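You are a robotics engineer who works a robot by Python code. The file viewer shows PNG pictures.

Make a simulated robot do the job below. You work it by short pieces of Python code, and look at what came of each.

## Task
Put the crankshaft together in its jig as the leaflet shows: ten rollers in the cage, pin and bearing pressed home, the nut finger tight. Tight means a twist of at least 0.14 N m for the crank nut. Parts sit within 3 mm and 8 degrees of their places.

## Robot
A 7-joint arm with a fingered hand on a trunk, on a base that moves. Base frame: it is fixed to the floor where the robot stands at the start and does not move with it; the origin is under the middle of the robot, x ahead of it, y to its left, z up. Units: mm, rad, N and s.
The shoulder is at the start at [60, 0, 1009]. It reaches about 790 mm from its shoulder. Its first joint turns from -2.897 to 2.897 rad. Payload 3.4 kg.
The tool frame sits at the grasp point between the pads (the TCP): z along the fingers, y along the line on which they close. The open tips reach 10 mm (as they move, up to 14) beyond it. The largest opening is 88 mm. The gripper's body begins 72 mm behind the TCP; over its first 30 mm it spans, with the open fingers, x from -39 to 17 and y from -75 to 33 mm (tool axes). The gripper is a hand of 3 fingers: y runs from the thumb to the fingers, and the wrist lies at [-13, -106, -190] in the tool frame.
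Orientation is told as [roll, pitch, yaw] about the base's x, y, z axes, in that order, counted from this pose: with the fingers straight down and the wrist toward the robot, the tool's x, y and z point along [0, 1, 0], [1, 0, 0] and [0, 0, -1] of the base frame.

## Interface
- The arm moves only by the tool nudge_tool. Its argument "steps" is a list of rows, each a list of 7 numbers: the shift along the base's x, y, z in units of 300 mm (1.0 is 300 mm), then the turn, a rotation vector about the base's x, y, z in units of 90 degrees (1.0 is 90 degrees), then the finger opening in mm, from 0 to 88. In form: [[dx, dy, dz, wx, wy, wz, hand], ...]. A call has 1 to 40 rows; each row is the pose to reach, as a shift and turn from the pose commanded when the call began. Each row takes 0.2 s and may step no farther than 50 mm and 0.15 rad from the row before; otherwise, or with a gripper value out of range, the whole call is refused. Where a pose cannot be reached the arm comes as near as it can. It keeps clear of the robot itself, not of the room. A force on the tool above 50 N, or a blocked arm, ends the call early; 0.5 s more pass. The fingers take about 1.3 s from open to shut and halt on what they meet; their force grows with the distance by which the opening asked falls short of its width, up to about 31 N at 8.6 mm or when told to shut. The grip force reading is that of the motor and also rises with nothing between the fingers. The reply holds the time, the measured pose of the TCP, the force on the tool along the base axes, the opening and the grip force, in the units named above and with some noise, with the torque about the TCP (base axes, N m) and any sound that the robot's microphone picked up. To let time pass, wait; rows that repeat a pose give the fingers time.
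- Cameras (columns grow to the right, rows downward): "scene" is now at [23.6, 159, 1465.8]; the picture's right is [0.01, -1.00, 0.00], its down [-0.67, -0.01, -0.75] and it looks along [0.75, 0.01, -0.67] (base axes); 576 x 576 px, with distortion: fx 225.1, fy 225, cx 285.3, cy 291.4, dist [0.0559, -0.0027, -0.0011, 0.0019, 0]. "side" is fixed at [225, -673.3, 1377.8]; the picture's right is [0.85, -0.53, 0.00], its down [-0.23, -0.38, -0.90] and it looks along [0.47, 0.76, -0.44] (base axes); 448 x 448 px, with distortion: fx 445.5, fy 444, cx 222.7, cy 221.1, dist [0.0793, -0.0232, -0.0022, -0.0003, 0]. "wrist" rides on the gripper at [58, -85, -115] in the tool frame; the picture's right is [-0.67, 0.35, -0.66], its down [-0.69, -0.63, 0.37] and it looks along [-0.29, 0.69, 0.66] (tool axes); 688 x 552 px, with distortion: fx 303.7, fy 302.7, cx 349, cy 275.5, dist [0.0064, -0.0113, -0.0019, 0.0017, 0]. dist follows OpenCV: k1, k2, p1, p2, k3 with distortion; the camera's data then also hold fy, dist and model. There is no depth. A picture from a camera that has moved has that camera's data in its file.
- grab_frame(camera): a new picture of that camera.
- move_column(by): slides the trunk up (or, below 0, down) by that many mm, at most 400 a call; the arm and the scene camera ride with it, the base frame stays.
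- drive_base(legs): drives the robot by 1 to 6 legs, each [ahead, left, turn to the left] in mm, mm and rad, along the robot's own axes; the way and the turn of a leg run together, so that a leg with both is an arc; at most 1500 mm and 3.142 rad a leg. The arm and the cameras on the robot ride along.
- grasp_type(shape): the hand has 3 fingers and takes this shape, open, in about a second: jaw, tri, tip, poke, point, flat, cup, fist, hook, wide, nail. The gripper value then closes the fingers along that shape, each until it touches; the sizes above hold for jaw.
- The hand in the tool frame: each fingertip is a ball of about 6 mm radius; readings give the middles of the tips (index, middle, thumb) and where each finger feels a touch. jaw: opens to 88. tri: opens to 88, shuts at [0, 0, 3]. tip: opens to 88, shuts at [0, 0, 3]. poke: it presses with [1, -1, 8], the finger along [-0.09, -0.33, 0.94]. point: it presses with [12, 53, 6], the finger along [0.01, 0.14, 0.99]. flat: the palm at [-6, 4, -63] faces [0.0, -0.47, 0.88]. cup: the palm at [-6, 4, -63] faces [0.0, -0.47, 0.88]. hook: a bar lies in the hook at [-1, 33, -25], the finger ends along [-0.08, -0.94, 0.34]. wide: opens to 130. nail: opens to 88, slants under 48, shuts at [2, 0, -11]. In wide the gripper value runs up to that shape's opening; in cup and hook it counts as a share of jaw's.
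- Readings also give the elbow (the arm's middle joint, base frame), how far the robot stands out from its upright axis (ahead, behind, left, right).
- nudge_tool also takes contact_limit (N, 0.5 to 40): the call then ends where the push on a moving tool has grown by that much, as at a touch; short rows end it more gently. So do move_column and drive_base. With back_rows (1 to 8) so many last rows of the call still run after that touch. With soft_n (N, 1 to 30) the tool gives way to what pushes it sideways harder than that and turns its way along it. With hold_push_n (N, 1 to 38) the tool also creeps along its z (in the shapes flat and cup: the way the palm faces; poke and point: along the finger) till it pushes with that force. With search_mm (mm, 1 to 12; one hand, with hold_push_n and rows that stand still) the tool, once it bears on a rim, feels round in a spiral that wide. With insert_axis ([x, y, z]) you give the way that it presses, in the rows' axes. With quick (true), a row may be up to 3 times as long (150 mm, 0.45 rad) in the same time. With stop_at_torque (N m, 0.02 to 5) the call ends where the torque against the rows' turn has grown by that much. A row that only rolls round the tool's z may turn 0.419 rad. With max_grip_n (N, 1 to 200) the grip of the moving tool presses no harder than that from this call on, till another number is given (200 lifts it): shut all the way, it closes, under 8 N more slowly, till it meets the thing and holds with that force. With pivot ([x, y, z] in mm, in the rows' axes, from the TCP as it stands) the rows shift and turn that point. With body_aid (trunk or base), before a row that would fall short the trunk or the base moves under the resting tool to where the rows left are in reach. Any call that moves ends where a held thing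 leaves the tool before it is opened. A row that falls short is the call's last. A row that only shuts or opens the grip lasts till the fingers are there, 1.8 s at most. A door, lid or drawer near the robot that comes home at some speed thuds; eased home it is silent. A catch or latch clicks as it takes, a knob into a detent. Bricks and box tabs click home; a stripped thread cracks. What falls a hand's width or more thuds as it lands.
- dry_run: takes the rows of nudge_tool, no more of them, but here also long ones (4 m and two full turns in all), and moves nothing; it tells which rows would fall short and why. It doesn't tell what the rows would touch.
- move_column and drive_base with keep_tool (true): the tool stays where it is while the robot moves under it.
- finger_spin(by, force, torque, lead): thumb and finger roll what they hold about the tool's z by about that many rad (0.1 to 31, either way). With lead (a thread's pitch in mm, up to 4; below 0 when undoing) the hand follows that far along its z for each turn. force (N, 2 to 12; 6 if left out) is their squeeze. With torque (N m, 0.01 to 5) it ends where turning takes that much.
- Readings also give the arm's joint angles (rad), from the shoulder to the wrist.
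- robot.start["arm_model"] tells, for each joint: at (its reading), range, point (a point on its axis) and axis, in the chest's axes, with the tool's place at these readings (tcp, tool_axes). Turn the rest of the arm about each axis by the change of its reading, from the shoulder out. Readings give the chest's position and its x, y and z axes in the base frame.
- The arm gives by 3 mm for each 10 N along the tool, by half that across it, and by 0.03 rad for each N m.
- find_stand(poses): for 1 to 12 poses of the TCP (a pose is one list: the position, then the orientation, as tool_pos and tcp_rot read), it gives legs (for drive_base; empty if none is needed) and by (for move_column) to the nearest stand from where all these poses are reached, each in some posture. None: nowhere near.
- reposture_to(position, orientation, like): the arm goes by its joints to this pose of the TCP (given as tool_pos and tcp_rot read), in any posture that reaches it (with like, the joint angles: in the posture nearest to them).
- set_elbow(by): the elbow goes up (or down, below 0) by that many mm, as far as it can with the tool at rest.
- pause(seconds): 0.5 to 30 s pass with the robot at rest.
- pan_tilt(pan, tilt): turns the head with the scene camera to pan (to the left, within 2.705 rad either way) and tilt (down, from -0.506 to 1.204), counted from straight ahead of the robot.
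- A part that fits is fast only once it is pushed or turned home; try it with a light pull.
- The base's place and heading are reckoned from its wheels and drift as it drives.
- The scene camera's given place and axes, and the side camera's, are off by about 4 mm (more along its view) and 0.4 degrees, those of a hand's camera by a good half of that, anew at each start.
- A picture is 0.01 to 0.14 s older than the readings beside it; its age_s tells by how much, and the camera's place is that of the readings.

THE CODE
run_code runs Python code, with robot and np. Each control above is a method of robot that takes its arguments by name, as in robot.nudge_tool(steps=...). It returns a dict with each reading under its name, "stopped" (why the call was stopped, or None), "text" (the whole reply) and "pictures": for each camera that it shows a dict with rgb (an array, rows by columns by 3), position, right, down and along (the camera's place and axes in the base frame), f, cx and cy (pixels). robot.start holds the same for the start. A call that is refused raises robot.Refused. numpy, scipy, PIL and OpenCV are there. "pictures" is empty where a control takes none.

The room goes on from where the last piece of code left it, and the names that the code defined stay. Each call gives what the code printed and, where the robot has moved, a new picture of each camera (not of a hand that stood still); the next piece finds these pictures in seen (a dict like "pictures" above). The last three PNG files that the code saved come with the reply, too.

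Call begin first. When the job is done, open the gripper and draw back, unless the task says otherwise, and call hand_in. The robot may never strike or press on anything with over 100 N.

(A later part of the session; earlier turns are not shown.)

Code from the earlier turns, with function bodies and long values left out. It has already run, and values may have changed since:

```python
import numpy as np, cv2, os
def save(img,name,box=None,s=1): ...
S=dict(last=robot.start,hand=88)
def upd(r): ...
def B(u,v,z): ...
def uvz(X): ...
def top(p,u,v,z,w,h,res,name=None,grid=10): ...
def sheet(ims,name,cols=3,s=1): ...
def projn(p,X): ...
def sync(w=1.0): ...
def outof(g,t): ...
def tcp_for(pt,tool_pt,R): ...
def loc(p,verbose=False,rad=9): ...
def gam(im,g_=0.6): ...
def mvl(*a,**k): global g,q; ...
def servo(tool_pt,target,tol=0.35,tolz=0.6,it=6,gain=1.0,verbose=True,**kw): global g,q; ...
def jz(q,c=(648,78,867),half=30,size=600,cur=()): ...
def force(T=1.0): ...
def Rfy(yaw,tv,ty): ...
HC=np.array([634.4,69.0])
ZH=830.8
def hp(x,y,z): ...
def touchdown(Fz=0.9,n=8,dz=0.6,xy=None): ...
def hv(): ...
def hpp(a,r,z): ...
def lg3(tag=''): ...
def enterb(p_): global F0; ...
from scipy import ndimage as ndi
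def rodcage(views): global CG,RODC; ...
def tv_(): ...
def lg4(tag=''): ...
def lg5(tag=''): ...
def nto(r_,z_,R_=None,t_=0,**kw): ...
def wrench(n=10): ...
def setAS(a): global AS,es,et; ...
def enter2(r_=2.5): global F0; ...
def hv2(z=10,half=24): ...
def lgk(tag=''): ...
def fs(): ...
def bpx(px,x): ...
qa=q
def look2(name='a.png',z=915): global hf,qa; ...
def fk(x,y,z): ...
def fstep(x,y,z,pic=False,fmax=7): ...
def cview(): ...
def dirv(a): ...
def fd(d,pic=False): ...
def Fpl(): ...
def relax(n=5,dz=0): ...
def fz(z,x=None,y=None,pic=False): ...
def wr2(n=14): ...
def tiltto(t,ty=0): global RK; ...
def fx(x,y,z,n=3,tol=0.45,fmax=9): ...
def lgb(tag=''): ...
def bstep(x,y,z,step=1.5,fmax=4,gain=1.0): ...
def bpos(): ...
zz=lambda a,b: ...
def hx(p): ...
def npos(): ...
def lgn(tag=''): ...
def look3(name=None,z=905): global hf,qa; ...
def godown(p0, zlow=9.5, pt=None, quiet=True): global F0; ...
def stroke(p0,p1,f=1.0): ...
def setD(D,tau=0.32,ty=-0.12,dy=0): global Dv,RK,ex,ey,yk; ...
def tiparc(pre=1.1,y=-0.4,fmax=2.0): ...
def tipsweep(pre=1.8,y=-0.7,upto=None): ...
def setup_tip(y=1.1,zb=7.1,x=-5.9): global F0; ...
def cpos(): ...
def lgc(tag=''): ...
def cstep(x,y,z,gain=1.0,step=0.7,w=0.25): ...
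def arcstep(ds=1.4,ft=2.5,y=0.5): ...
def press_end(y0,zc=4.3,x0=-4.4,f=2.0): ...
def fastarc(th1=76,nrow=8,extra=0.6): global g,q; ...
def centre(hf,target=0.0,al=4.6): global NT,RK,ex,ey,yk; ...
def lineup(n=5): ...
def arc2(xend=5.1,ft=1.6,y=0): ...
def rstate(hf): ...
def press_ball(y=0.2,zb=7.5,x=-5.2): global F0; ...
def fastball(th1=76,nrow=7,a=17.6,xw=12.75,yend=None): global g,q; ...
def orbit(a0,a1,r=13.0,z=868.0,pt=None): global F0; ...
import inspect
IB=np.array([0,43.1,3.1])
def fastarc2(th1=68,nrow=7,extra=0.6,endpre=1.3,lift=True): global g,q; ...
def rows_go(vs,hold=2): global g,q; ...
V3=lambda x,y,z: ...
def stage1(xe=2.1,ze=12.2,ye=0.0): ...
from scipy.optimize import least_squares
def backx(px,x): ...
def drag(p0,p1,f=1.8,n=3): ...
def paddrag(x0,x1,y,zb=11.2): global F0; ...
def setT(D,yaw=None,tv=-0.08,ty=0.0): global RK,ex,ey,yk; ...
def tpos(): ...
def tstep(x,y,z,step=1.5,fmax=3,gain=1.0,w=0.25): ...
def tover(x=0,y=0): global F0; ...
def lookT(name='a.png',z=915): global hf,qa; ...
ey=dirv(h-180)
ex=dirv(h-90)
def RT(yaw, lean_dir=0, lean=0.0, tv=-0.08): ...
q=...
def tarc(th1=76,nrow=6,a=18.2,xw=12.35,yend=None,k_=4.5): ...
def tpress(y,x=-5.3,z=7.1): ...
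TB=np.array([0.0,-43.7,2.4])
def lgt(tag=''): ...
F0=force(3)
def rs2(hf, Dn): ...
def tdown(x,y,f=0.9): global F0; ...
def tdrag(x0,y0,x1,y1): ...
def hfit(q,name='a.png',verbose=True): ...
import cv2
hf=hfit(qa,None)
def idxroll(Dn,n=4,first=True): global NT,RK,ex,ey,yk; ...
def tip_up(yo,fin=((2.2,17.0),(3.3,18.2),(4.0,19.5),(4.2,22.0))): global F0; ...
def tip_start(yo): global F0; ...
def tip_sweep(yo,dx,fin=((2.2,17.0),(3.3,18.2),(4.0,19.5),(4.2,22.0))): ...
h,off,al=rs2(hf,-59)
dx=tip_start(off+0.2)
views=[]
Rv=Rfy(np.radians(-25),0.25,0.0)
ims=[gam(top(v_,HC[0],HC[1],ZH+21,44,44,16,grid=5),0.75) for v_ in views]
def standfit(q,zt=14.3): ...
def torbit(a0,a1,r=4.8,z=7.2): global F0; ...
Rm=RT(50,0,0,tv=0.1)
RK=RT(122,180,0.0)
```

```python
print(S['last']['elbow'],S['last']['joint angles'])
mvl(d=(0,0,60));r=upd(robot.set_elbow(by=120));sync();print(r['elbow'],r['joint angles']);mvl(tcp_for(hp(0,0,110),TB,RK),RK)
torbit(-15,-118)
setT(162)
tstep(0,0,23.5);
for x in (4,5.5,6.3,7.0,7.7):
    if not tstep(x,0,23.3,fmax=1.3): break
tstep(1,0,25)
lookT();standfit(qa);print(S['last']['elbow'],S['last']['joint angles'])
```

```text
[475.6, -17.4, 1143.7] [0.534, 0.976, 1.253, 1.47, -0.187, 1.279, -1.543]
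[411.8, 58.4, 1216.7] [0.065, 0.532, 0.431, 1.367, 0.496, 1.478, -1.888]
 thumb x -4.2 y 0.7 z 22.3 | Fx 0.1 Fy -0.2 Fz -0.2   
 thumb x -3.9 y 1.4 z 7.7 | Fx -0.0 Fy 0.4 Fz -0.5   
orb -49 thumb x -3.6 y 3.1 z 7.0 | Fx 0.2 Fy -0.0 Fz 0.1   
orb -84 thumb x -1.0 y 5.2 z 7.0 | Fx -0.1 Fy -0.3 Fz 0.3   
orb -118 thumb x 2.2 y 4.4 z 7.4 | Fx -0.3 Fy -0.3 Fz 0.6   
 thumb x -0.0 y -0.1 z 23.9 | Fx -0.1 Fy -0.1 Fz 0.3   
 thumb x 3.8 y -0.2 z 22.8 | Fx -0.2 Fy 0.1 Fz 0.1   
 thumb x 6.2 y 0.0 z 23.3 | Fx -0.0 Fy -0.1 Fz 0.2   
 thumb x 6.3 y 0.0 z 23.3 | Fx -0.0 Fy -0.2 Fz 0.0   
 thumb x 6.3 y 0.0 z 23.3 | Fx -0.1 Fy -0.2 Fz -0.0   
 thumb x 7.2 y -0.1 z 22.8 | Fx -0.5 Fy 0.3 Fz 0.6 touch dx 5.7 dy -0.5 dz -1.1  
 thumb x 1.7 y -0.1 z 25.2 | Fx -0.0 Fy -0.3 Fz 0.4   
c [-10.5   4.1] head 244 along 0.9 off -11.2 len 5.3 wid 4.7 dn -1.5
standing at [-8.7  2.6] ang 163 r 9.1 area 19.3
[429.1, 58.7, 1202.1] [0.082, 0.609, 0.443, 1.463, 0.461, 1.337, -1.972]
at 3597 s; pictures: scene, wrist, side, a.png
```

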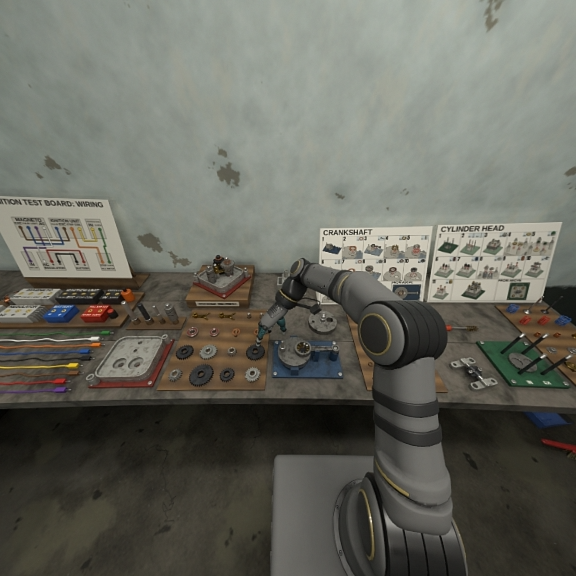

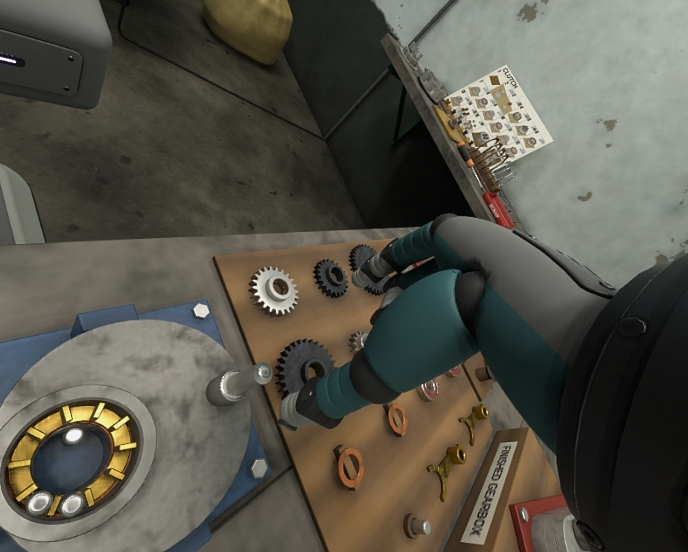

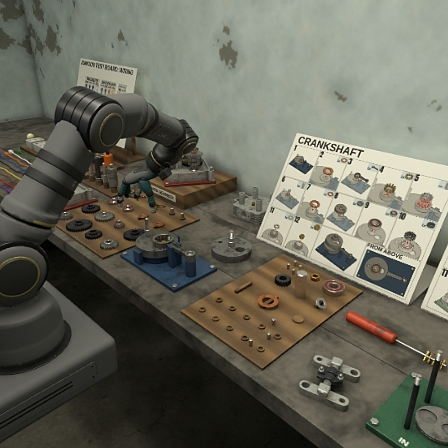

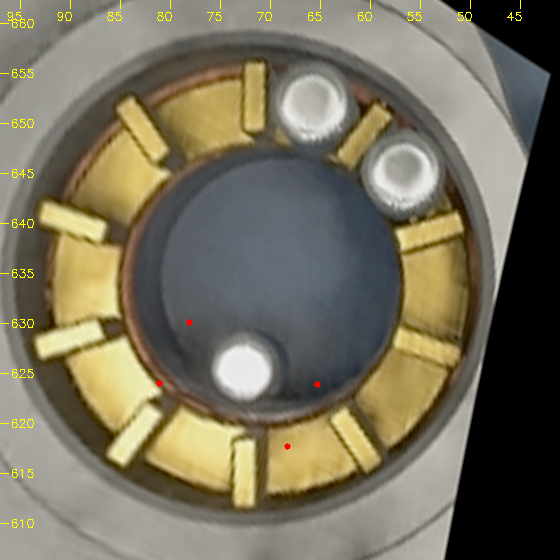

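```python
setT(162);RK=RT(127,342,0.10);mvl(d=(0,0,15));tover(-1,0)
mvl(d=fk(-0.8,0,26)-outof(q,TB),step=4);servo(TB,fk(-1,0,20),tol=0.5,tolz=1.5,it=3,gain=0.8,verbose=False)
tstep(-1.2,0,9,step=2);F0=force(3)
def vw(zs=(14.3,)):
    im=np.array(jz(q,c=fk(9,0,20),half=40,size=560));return im
ims=[vw()]
tstep(-0.8,0,6.2,step=1,gain=0.9)
for x in (0.8,1.8,2.5,3.1,3.7):
    tstep(x,0,6.1,step=1,gain=0.9,w=0.1)
    if (fs()-F0)@ex<-1.5: break
F=force(2)-F0;lgt('held');ims.append(vw())
b=tpos();XH=b[0];rows_go([V3(0,-b[1]*min(1,k/2),2*k) for k in (1,2,3)],hold=2);lgt('lift');F=force(1.5)-F0;lgt('held');ims.append(vw())
sheet(ims,'a.png',cols=3);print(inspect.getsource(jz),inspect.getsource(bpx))
```

```text
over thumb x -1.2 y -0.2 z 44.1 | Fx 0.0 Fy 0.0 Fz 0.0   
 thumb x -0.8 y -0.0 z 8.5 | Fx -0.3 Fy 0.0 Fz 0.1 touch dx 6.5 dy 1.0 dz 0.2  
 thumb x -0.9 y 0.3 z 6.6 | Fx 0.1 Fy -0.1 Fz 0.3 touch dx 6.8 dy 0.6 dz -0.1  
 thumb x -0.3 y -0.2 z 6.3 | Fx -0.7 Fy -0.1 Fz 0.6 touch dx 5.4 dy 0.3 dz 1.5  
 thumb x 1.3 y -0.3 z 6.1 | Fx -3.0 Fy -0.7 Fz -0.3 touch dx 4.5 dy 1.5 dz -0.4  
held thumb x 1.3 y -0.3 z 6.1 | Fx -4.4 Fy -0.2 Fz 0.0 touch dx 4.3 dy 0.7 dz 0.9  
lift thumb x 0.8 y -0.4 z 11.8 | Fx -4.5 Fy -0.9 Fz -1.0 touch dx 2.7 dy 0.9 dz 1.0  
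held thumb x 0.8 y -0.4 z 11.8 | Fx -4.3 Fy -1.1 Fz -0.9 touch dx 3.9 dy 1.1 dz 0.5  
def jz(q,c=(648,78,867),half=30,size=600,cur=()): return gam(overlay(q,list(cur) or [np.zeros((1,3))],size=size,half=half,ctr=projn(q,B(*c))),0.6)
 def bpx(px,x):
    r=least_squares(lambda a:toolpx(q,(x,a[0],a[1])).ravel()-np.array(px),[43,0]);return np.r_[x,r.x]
at 3621 s; pictures: scene, wrist, side, a.png
```

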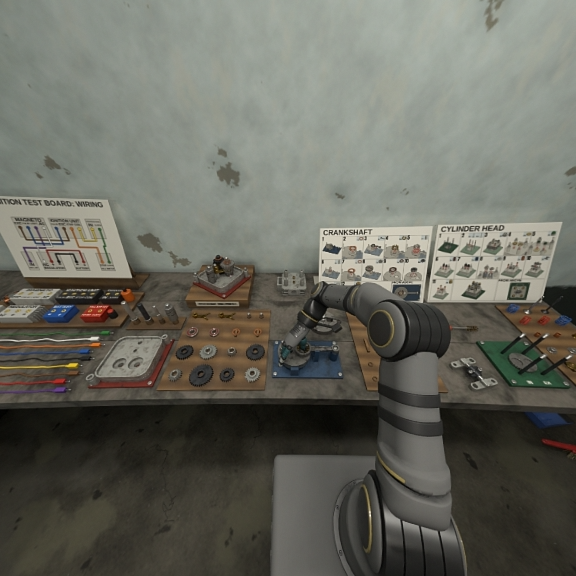

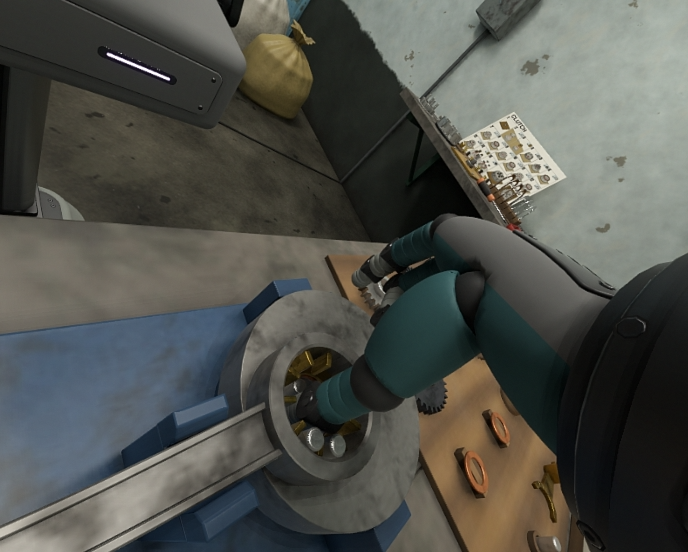

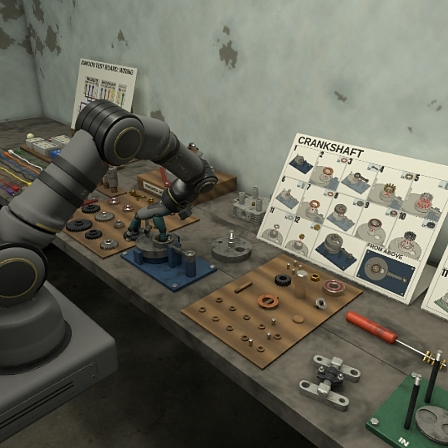

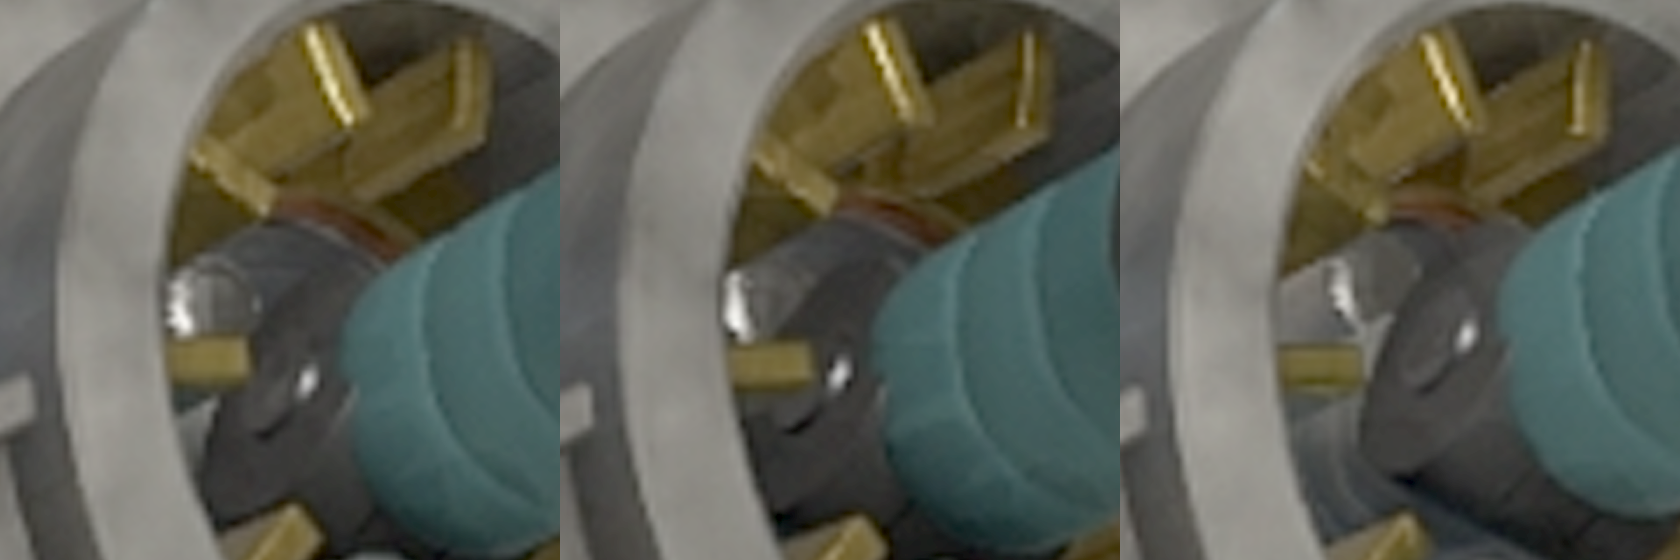

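```python
def topfrom(px,py,c=None,half=40,size=560,r=8.9,qq=None):
    qq=qq or q;c=fk(9,0,20) if c is None else c;ctr=np.ravel(projn(qq,B(*c)));P=ctr+(np.array([px,py])-size/2)*2*half/size
    f=lambda a: np.ravel(projn(qq,B(*fk(r*np.cos(a[0]),r*np.sin(a[0]),a[1]))))-P
    s=least_squares(f,[0,18]);print('phi %.0f z %.1f res %.2f'%(np.degrees(s.x[0]),s.x[1],np.abs(s.fun).max()),'J',s.jac.round(1).tolist())
topfrom(258,270)
def circ(x,y,z,r=3.45): a=np.linspace(0,2*np.pi,24);return np.array([fk(x+r*np.cos(t),y+r*np.sin(t),z) for t in a])
ims=[]
for ph,z in [(0,20),(10,19),(15,18)]:
    x,y=8.9*np.cos(np.radians(ph)),8.9*np.sin(np.radians(ph))
    im=np.array(jz(q,c=fk(9,0,20),half=25,size=560));ctr=np.ravel(projn(q,B(*fk(9,0,20))))
    for P in circ(x,y,z):
        p_=(np.ravel(projn(q,B(*P)))-ctr)*560/50+280;cv2.circle(im,(int(p_[0]),int(p_[1])),2,(255,0,0),-1)
    ims.append(im)
sheet(ims,'a.png',cols=3)
```

```text
phi 21 z 22.7 res 1.32 J [[-16.3, 1.4], [8.6, -0.8]]
at 3621 s; pictures: a.png
```

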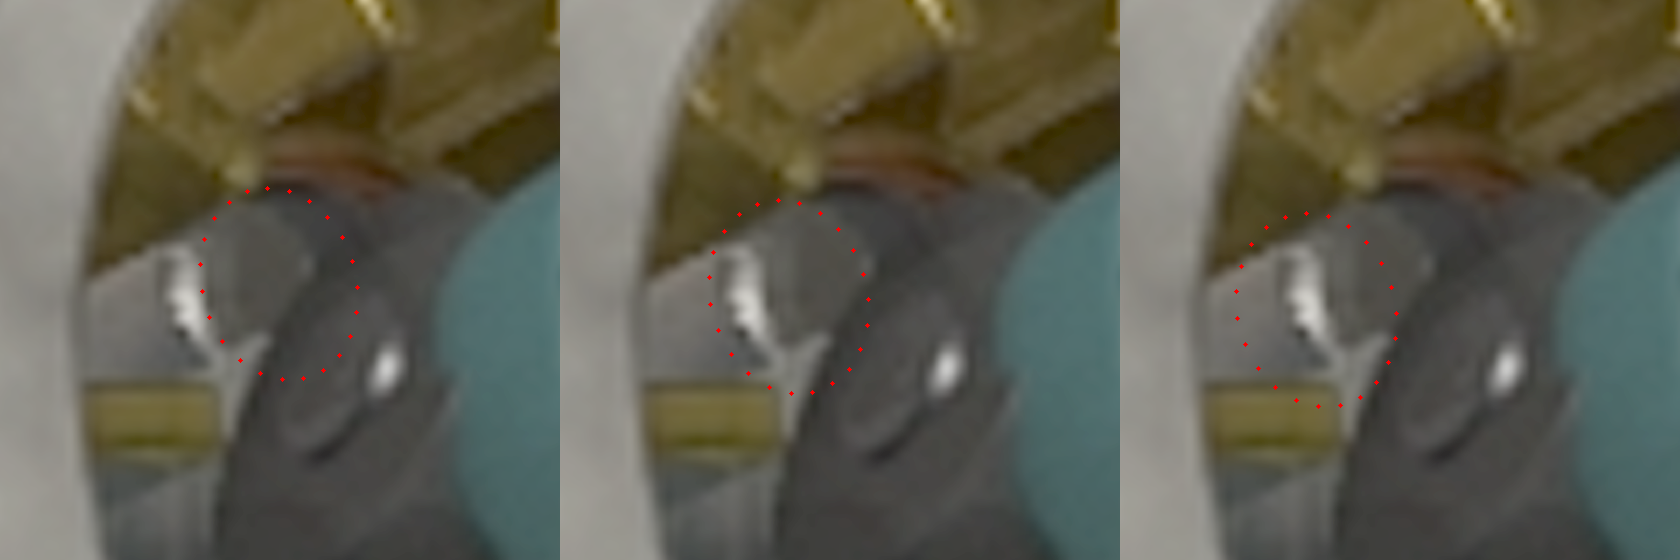

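```python
def vw(ph=None,z=None,r=8.9,half=30,c=(10,0,25)):
    im=np.array(jz(q,c=fk(*c),half=half,size=560));ctr=np.ravel(projn(q,B(*fk(*c))))
    if ph is not None:
        for P in circ(r*np.cos(np.radians(ph)),r*np.sin(np.radians(ph)),z):
            p_=(np.ravel(projn(q,B(*P)))-ctr)*280/half+280;cv2.circle(im,(int(p_[0]),int(p_[1])),2,(255,0,0),-1)
    return im
def goto(x,y,z,n=2,hold=3,tag=''):
    b=tpos();rows_go([V3(*((np.array([x,y,z])-b)*k/n)) for k in range(1,n+1)],hold=hold);lgt(tag)
ims=[]
goto(0.7,1.0,15.5);F=force(1)-F0;lgt('held');ims.append(vw(5,tpos()[2]+7.9))
if F@ex<-1.5:
    goto(0.7,0.9,19.0);F=force(1)-F0;lgt('held');ims.append(vw(5,tpos()[2]+7.9))
sheet(ims,'a.png',cols=2)
```

```text
thumb x 0.6 y 1.3 z 15.8 | Fx -4.5 Fy -1.3 Fz -0.7 touch dx 4.0 dy -0.3 dz 1.5  
held thumb x 0.6 y 1.3 z 15.8 | Fx -3.7 Fy -1.1 Fz -0.6 touch dx 4.2 dy -0.2 dz -0.4  
 thumb x 0.8 y 0.5 z 18.9 | Fx -3.4 Fy -1.5 Fz 0.0 touch dx 4.0 dy 1.4 dz -1.3  
held thumb x 0.8 y 0.5 z 18.9 | Fx -3.6 Fy -1.1 Fz 0.1 touch dx 4.2 dy 0.1 dz -1.1
at 3626 s; pictures: scene, wrist, side, a.png
```

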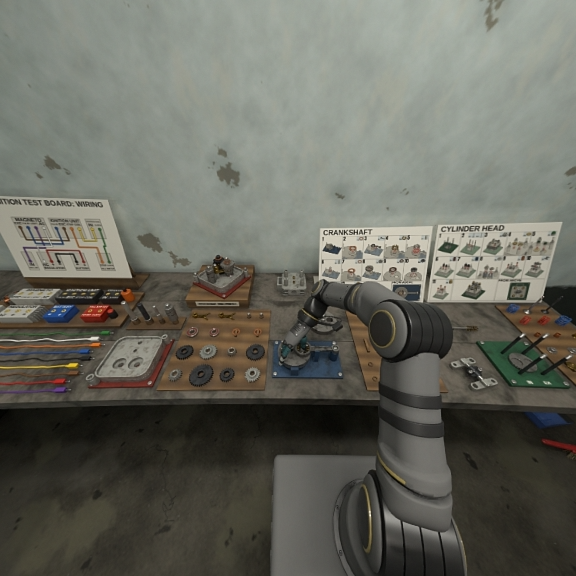

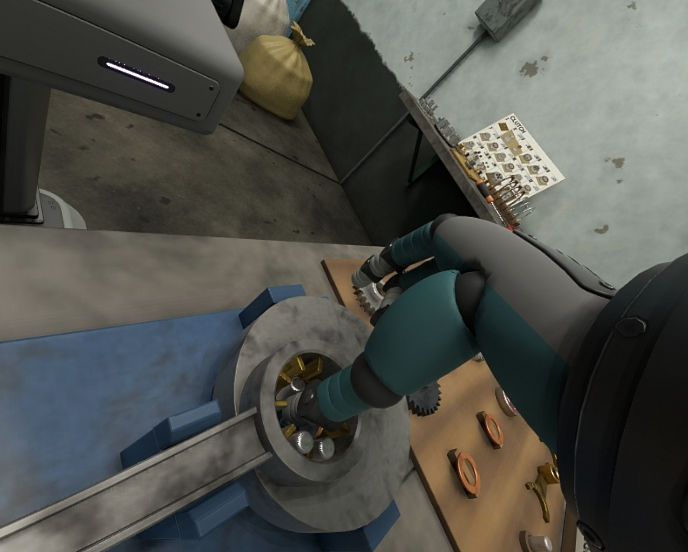

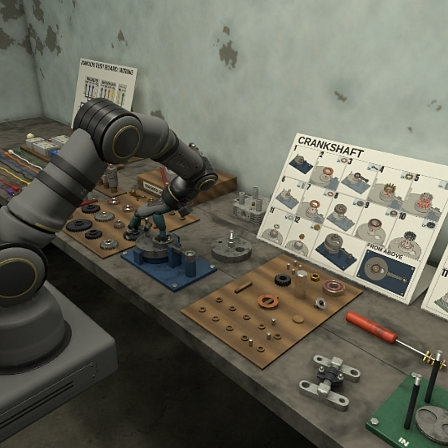

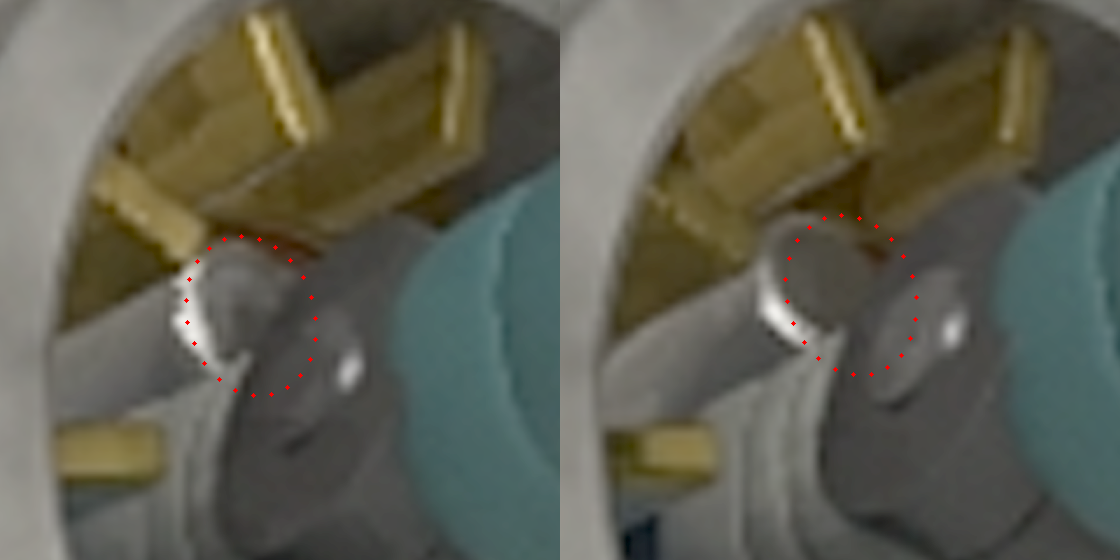

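```python
setT(167);RK=RT(127,342,0.10);ims=[]
for p_ in [(0.8,-0.7,19.3),(0.7,-0.5,21.8),(1.2,-0.3,24.0),(2.0,0,26.2)]:
    goto(*p_);F=fs()-F0;ims.append(vw())
    if np.linalg.norm(F)<1.2: break
sheet(ims,'a.png',cols=4,s=0.8)
```

```text
thumb x 1.0 y -0.7 z 19.3 | Fx -2.8 Fy -0.5 Fz 0.4 touch dx 4.0 dy -0.1 dz -1.0  
 thumb x 1.9 y -1.0 z 22.0 | Fx -1.1 Fy -0.5 Fz 0.5 touch dx 4.0 dy 0.1 dz -1.0  
 thumb x 1.6 y 0.1 z 24.4 | Fx -0.2 Fy -0.5 Fz -0.2 touch dx 5.1 dy 1.4 dz -0.5
at 3630 s; pictures: scene, wrist, side, a.png
```

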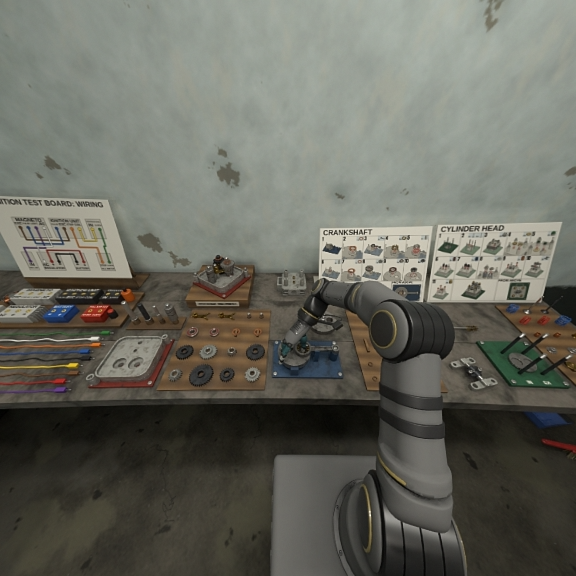

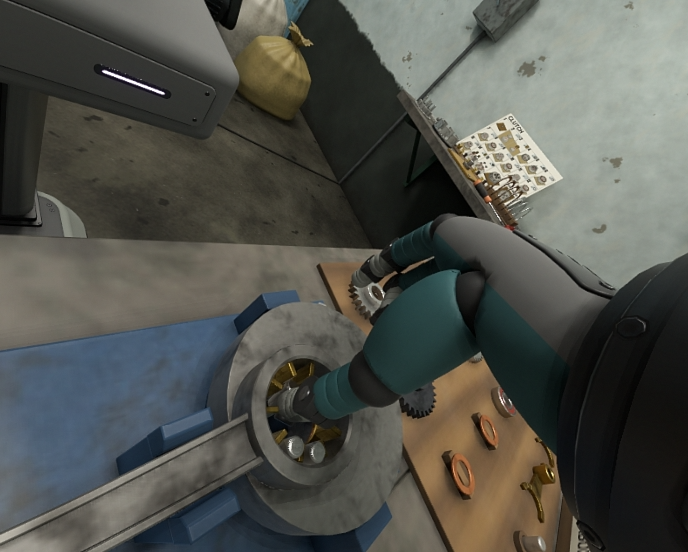

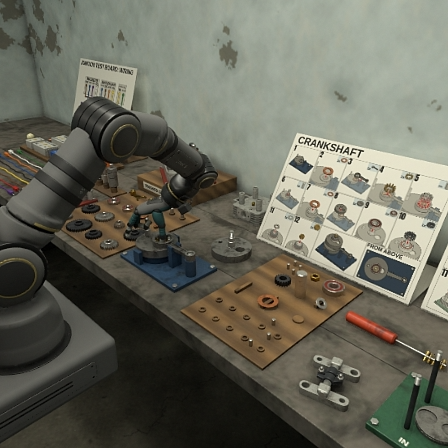

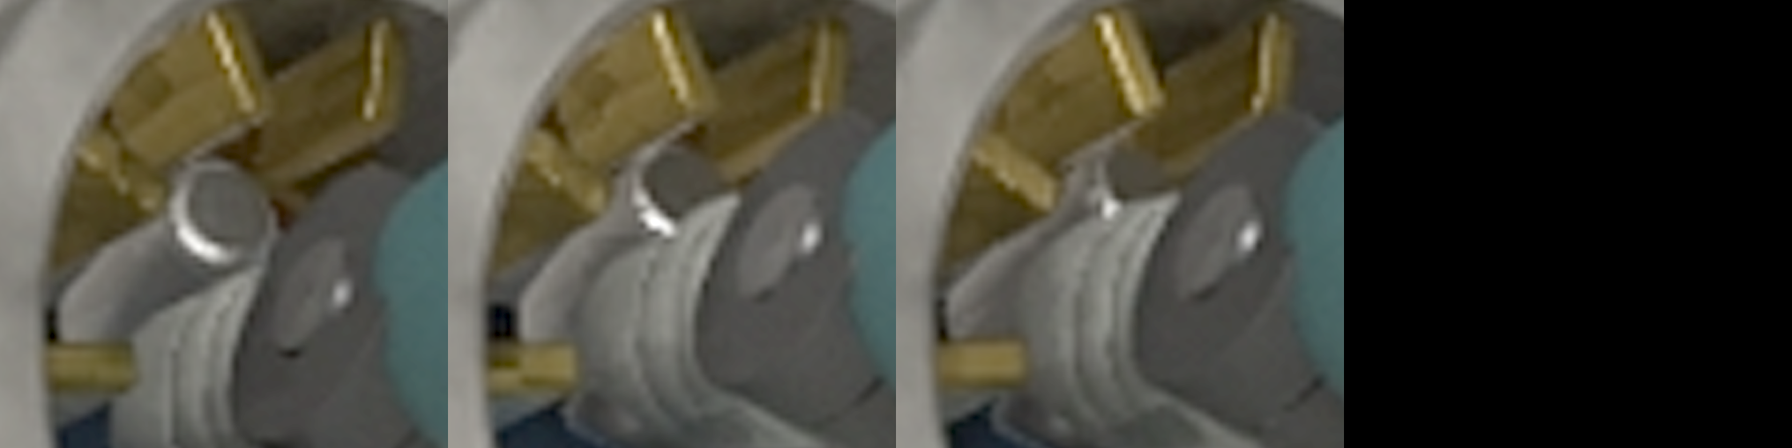

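```python
ims=[]
for x in (2.7,3.4,4.1):
    goto(x,0.4,24.4,n=1);F=fs()-F0;ims.append(vw())
    if np.linalg.norm(F)>2.2: break
sheet(ims,'a.png',cols=3,s=1.0)
```

```text
thumb x 3.4 y 0.5 z 24.7 | Fx 0.2 Fy -0.4 Fz 0.6   
 thumb x 3.4 y 0.7 z 23.8 | Fx 0.1 Fy -0.6 Fz 0.4   
 thumb x 3.5 y 0.2 z 24.4 | Fx 0.3 Fy -0.2 Fz 0.3
at 3633 s; pictures: scene, wrist, side, a.png
```

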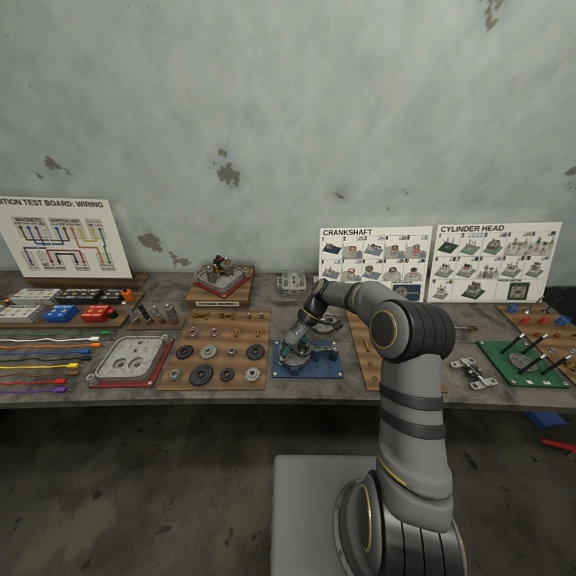

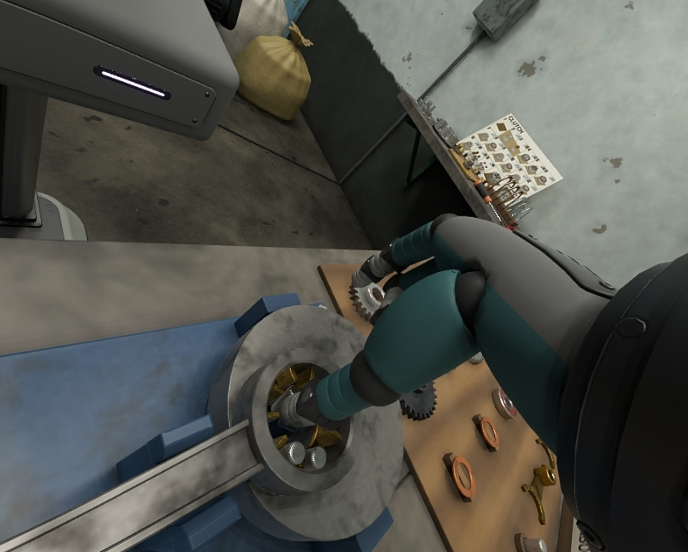

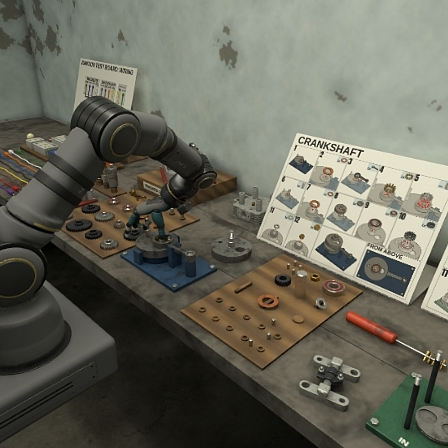

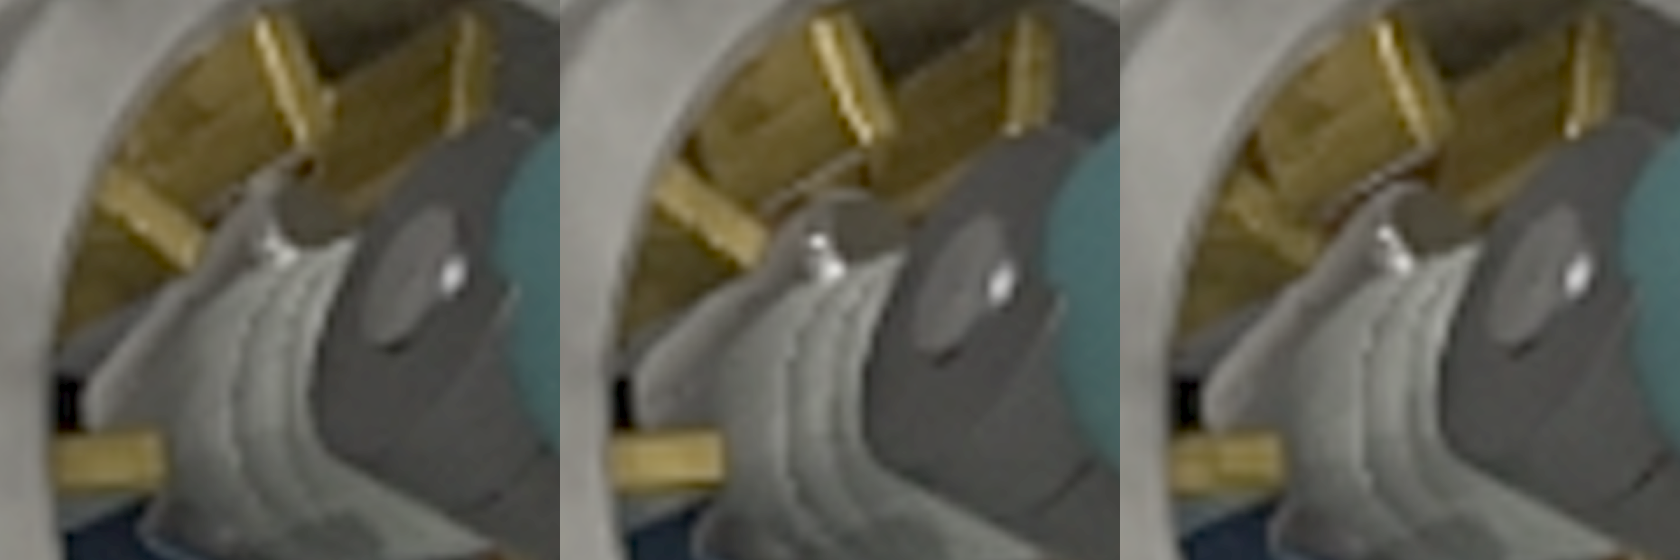

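```python
print(S['last']['text'])
g=sync(0.0);q=loc(g);print(tpos(),q['nin'],q['sig'])
im=np.array(jz(q,c=fk(8,0,25),half=45,size=1100));ctr=np.ravel(projn(q,B(*fk(8,0,25))))
def dots(im,Ps,col,k=550/45,o=550):
    for P in Ps:
        p_=(np.ravel(projn(q,B(*P)))-ctr)*k+o;cv2.circle(im,(int(p_[0]),int(p_[1])),2,col,-1)
save(im,'a.png');im=im.copy()
dots(im,circ(0,0,20.5,12.35),(0,255,0));dots(im,circ(11.4,0,28.1),(255,0,0));dots(im,circ(8.5,0,14.3),(255,0,0));dots(im,[outof(q,TB)],(0,255,255));dots(im,circ(*tpos(),6.5),(0,255,255))
save(im,'b.png')
```

```text
clock: 3632.8
tool_pos: [566.7, 235.8, 864.4]
tcp_rot: [0.059, -0.162, 2.435]
ft_force: [-0.6, 0.6, 1.1]
mean force: [0.14, 0.04, 0.07]
ft_torque: [0.02, 0.02, -0.02]
finger_gap: 73.9
grip_force: 0.1
shape: tip
fingertips: [[0.1, 42.3, 3.5], [-8.2, -3.1, -40.4], [0.1, -43.8, 1.8]]
joint angles: [0.187, 0.681, 0.389, 1.576, 0.445, 1.396, -2.204]
elbow: [445.5, 39.0, 1189.5]
joints allow a turn about the tool's z of: [1.745, -1.745]
trunk travel left (down, up): [-480.0, 110.0]
robot x, y, heading: [198.4, 5.4, 0.224]
stands out: [562.0, 267.0, 274.0, 268.0]
chest position: [200.4, 5.3, 1007.0]
chest axes: [[0.9745, 0.2242, 0.0], [-0.2242, 0.9745, -0.0006], [-0.0002, 0.0006, 1.0]]
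head pan, tilt: [0.002, 0.73]
[ 3.49  0.14 24.4 ] 57 0.0826731912728932
at 3633 s; pictures: a.png, b.png
```

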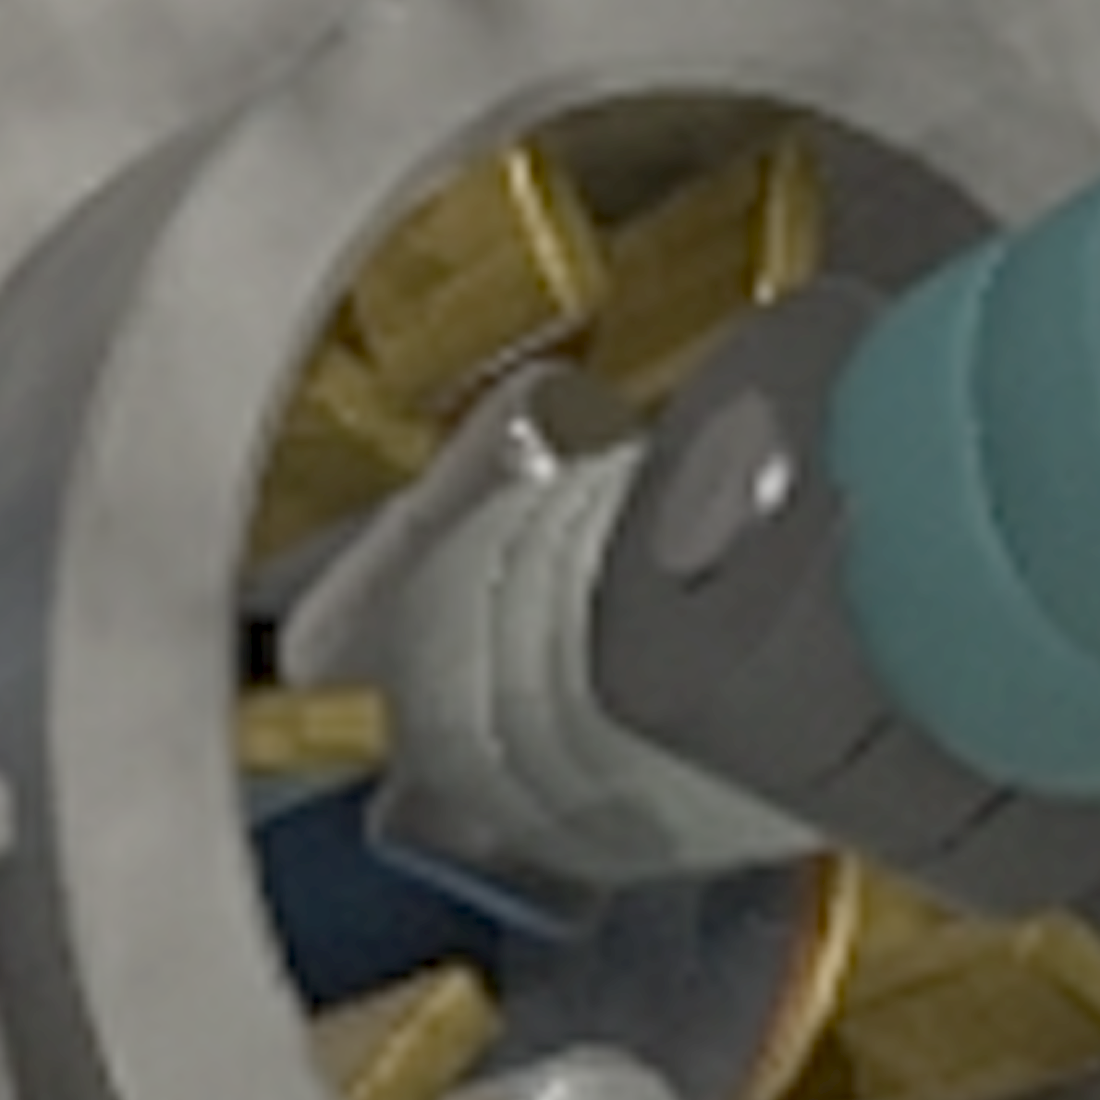

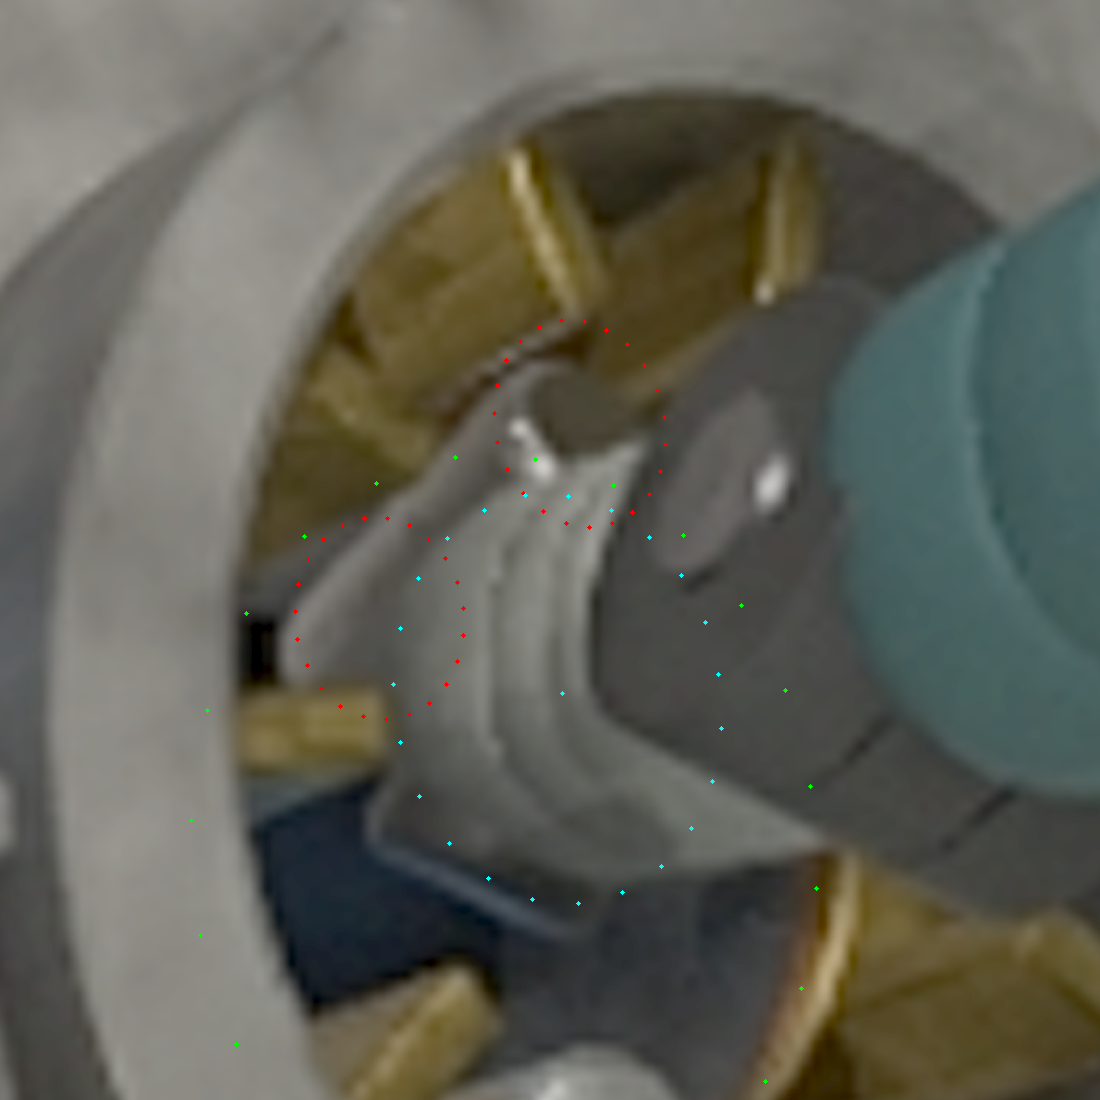

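```python
cam=uvz(q['position'])-hp(0,0,0);print(cam@ex,cam@ey,cam[2])
ims=[vw(half=35,c=(9,0,25))]
for x in (4.6,5.6):
    goto(x,0.2,24.4,n=1);F=fs()-F0;ims.append(vw(half=35,c=(9,0,25)))
    if np.linalg.norm(F)>2.0: break
sheet(ims,'a.png',cols=3,s=1.0)
```

```text
-10.420260994812477 79.78500517443884 137.17244608184842
 thumb x 4.3 y 0.6 z 24.7 | Fx -0.2 Fy -0.1 Fz 0.5 touch dx 3.1 dy -0.2 dz -1.0  
 thumb x 5.3 y 0.5 z 24.2 | Fx -0.7 Fy 0.1 Fz 0.7 touch dx 1.7 dy 0.1 dz -0.7
at 3635 s; pictures: scene, wrist, side, a.png
```

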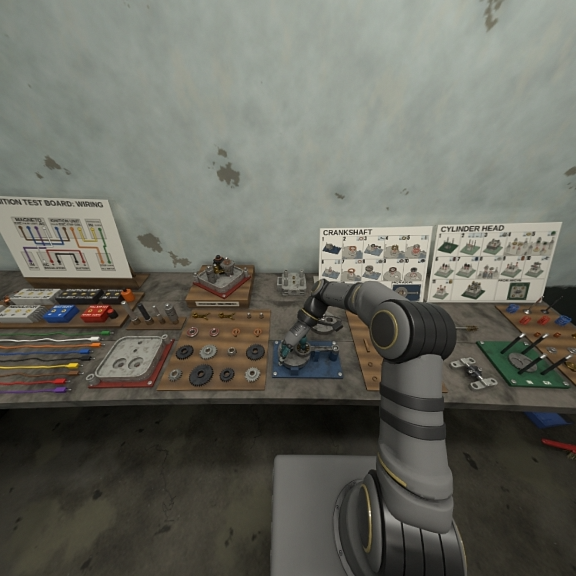

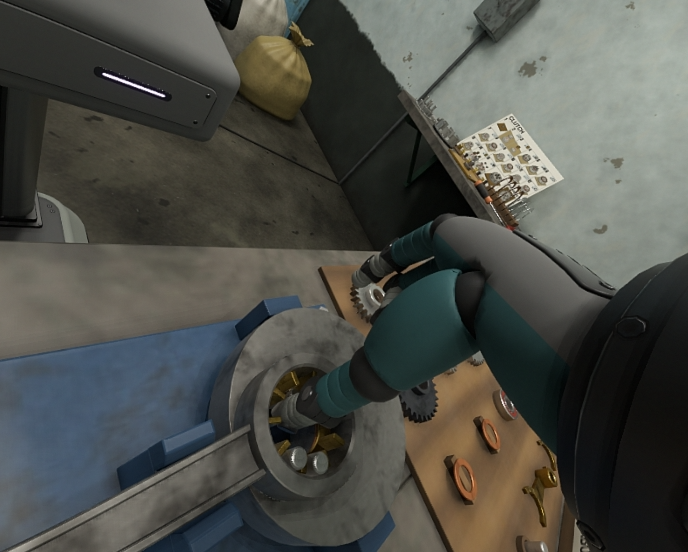

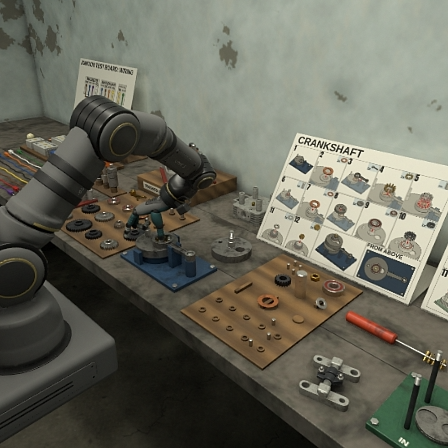

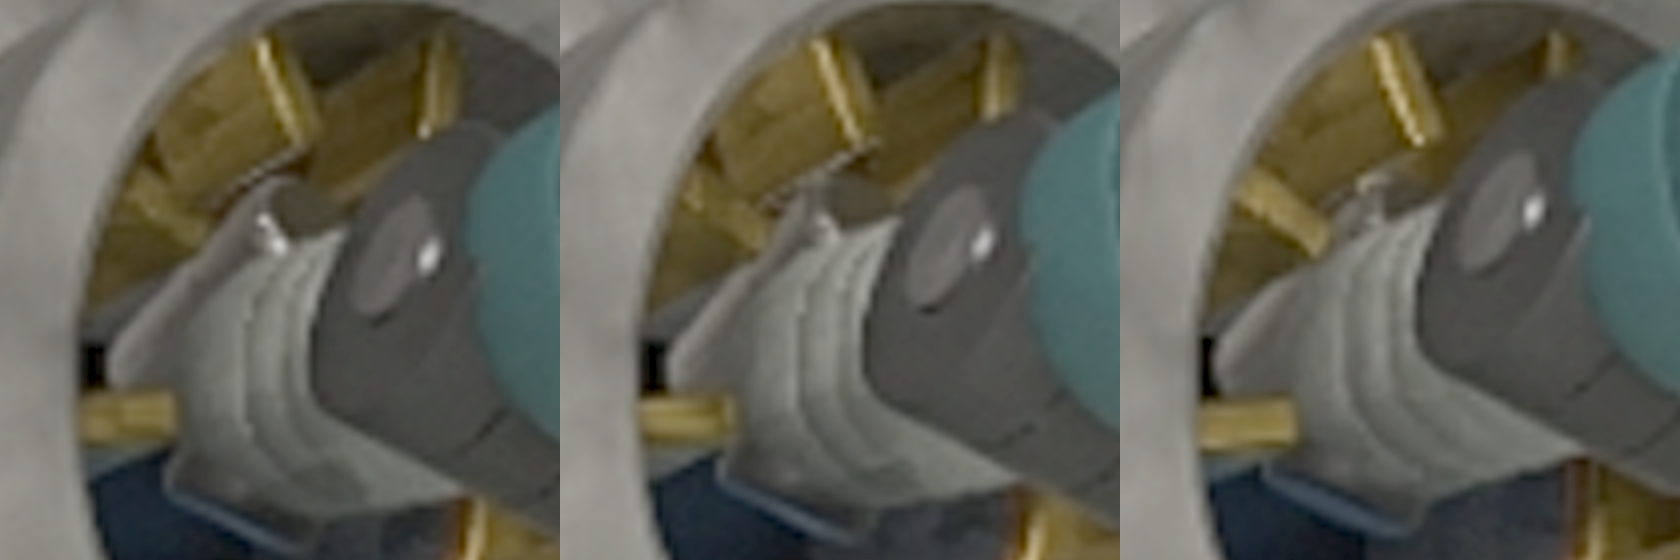

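```python
def bp(px,py,z,c=(9,0,25),half=35,size=560,qq=None):
    qq=qq or q;ctr=np.ravel(projn(qq,B(*fk(*c))));P=ctr+(np.array([px,py])-size/2)*2*half/size
    return least_squares(lambda a: np.ravel(projn(qq,B(*fk(a[0],a[1],z))))-P,[10,0]).x.round(1)
print('far fin',bp(1425-1120,143,32.9),bp(1385-1120,38,32.9),'near fin',bp(1325-1120,243,32.9),bp(1245-1120,185,32.9))
for z in (25,27,29): print(z,'foot',bp(1215-1120,355,z-14))
ims=[vw(half=35,c=(9,0,25))]
goto(5.3,0.5,26.2,n=2);ims.append(vw(half=35,c=(9,0,25)))
sheet(ims,'a.png',cols=2,s=1.3)
```

```text
far fin [14.   2.6] [19.5  3.8] near fin [10.   9.5] [13.2 13.2]
25 foot [9.1 2.7]
27 foot [8.8 3.9]
29 foot [8.5 5.2]
 thumb x 5.5 y -0.1 z 26.1 | Fx -0.3 Fy -0.2 Fz 1.1 touch dx 1.9 dy -1.0 dz -1.1
at 3637 s; pictures: scene, wrist, side, a.png
```

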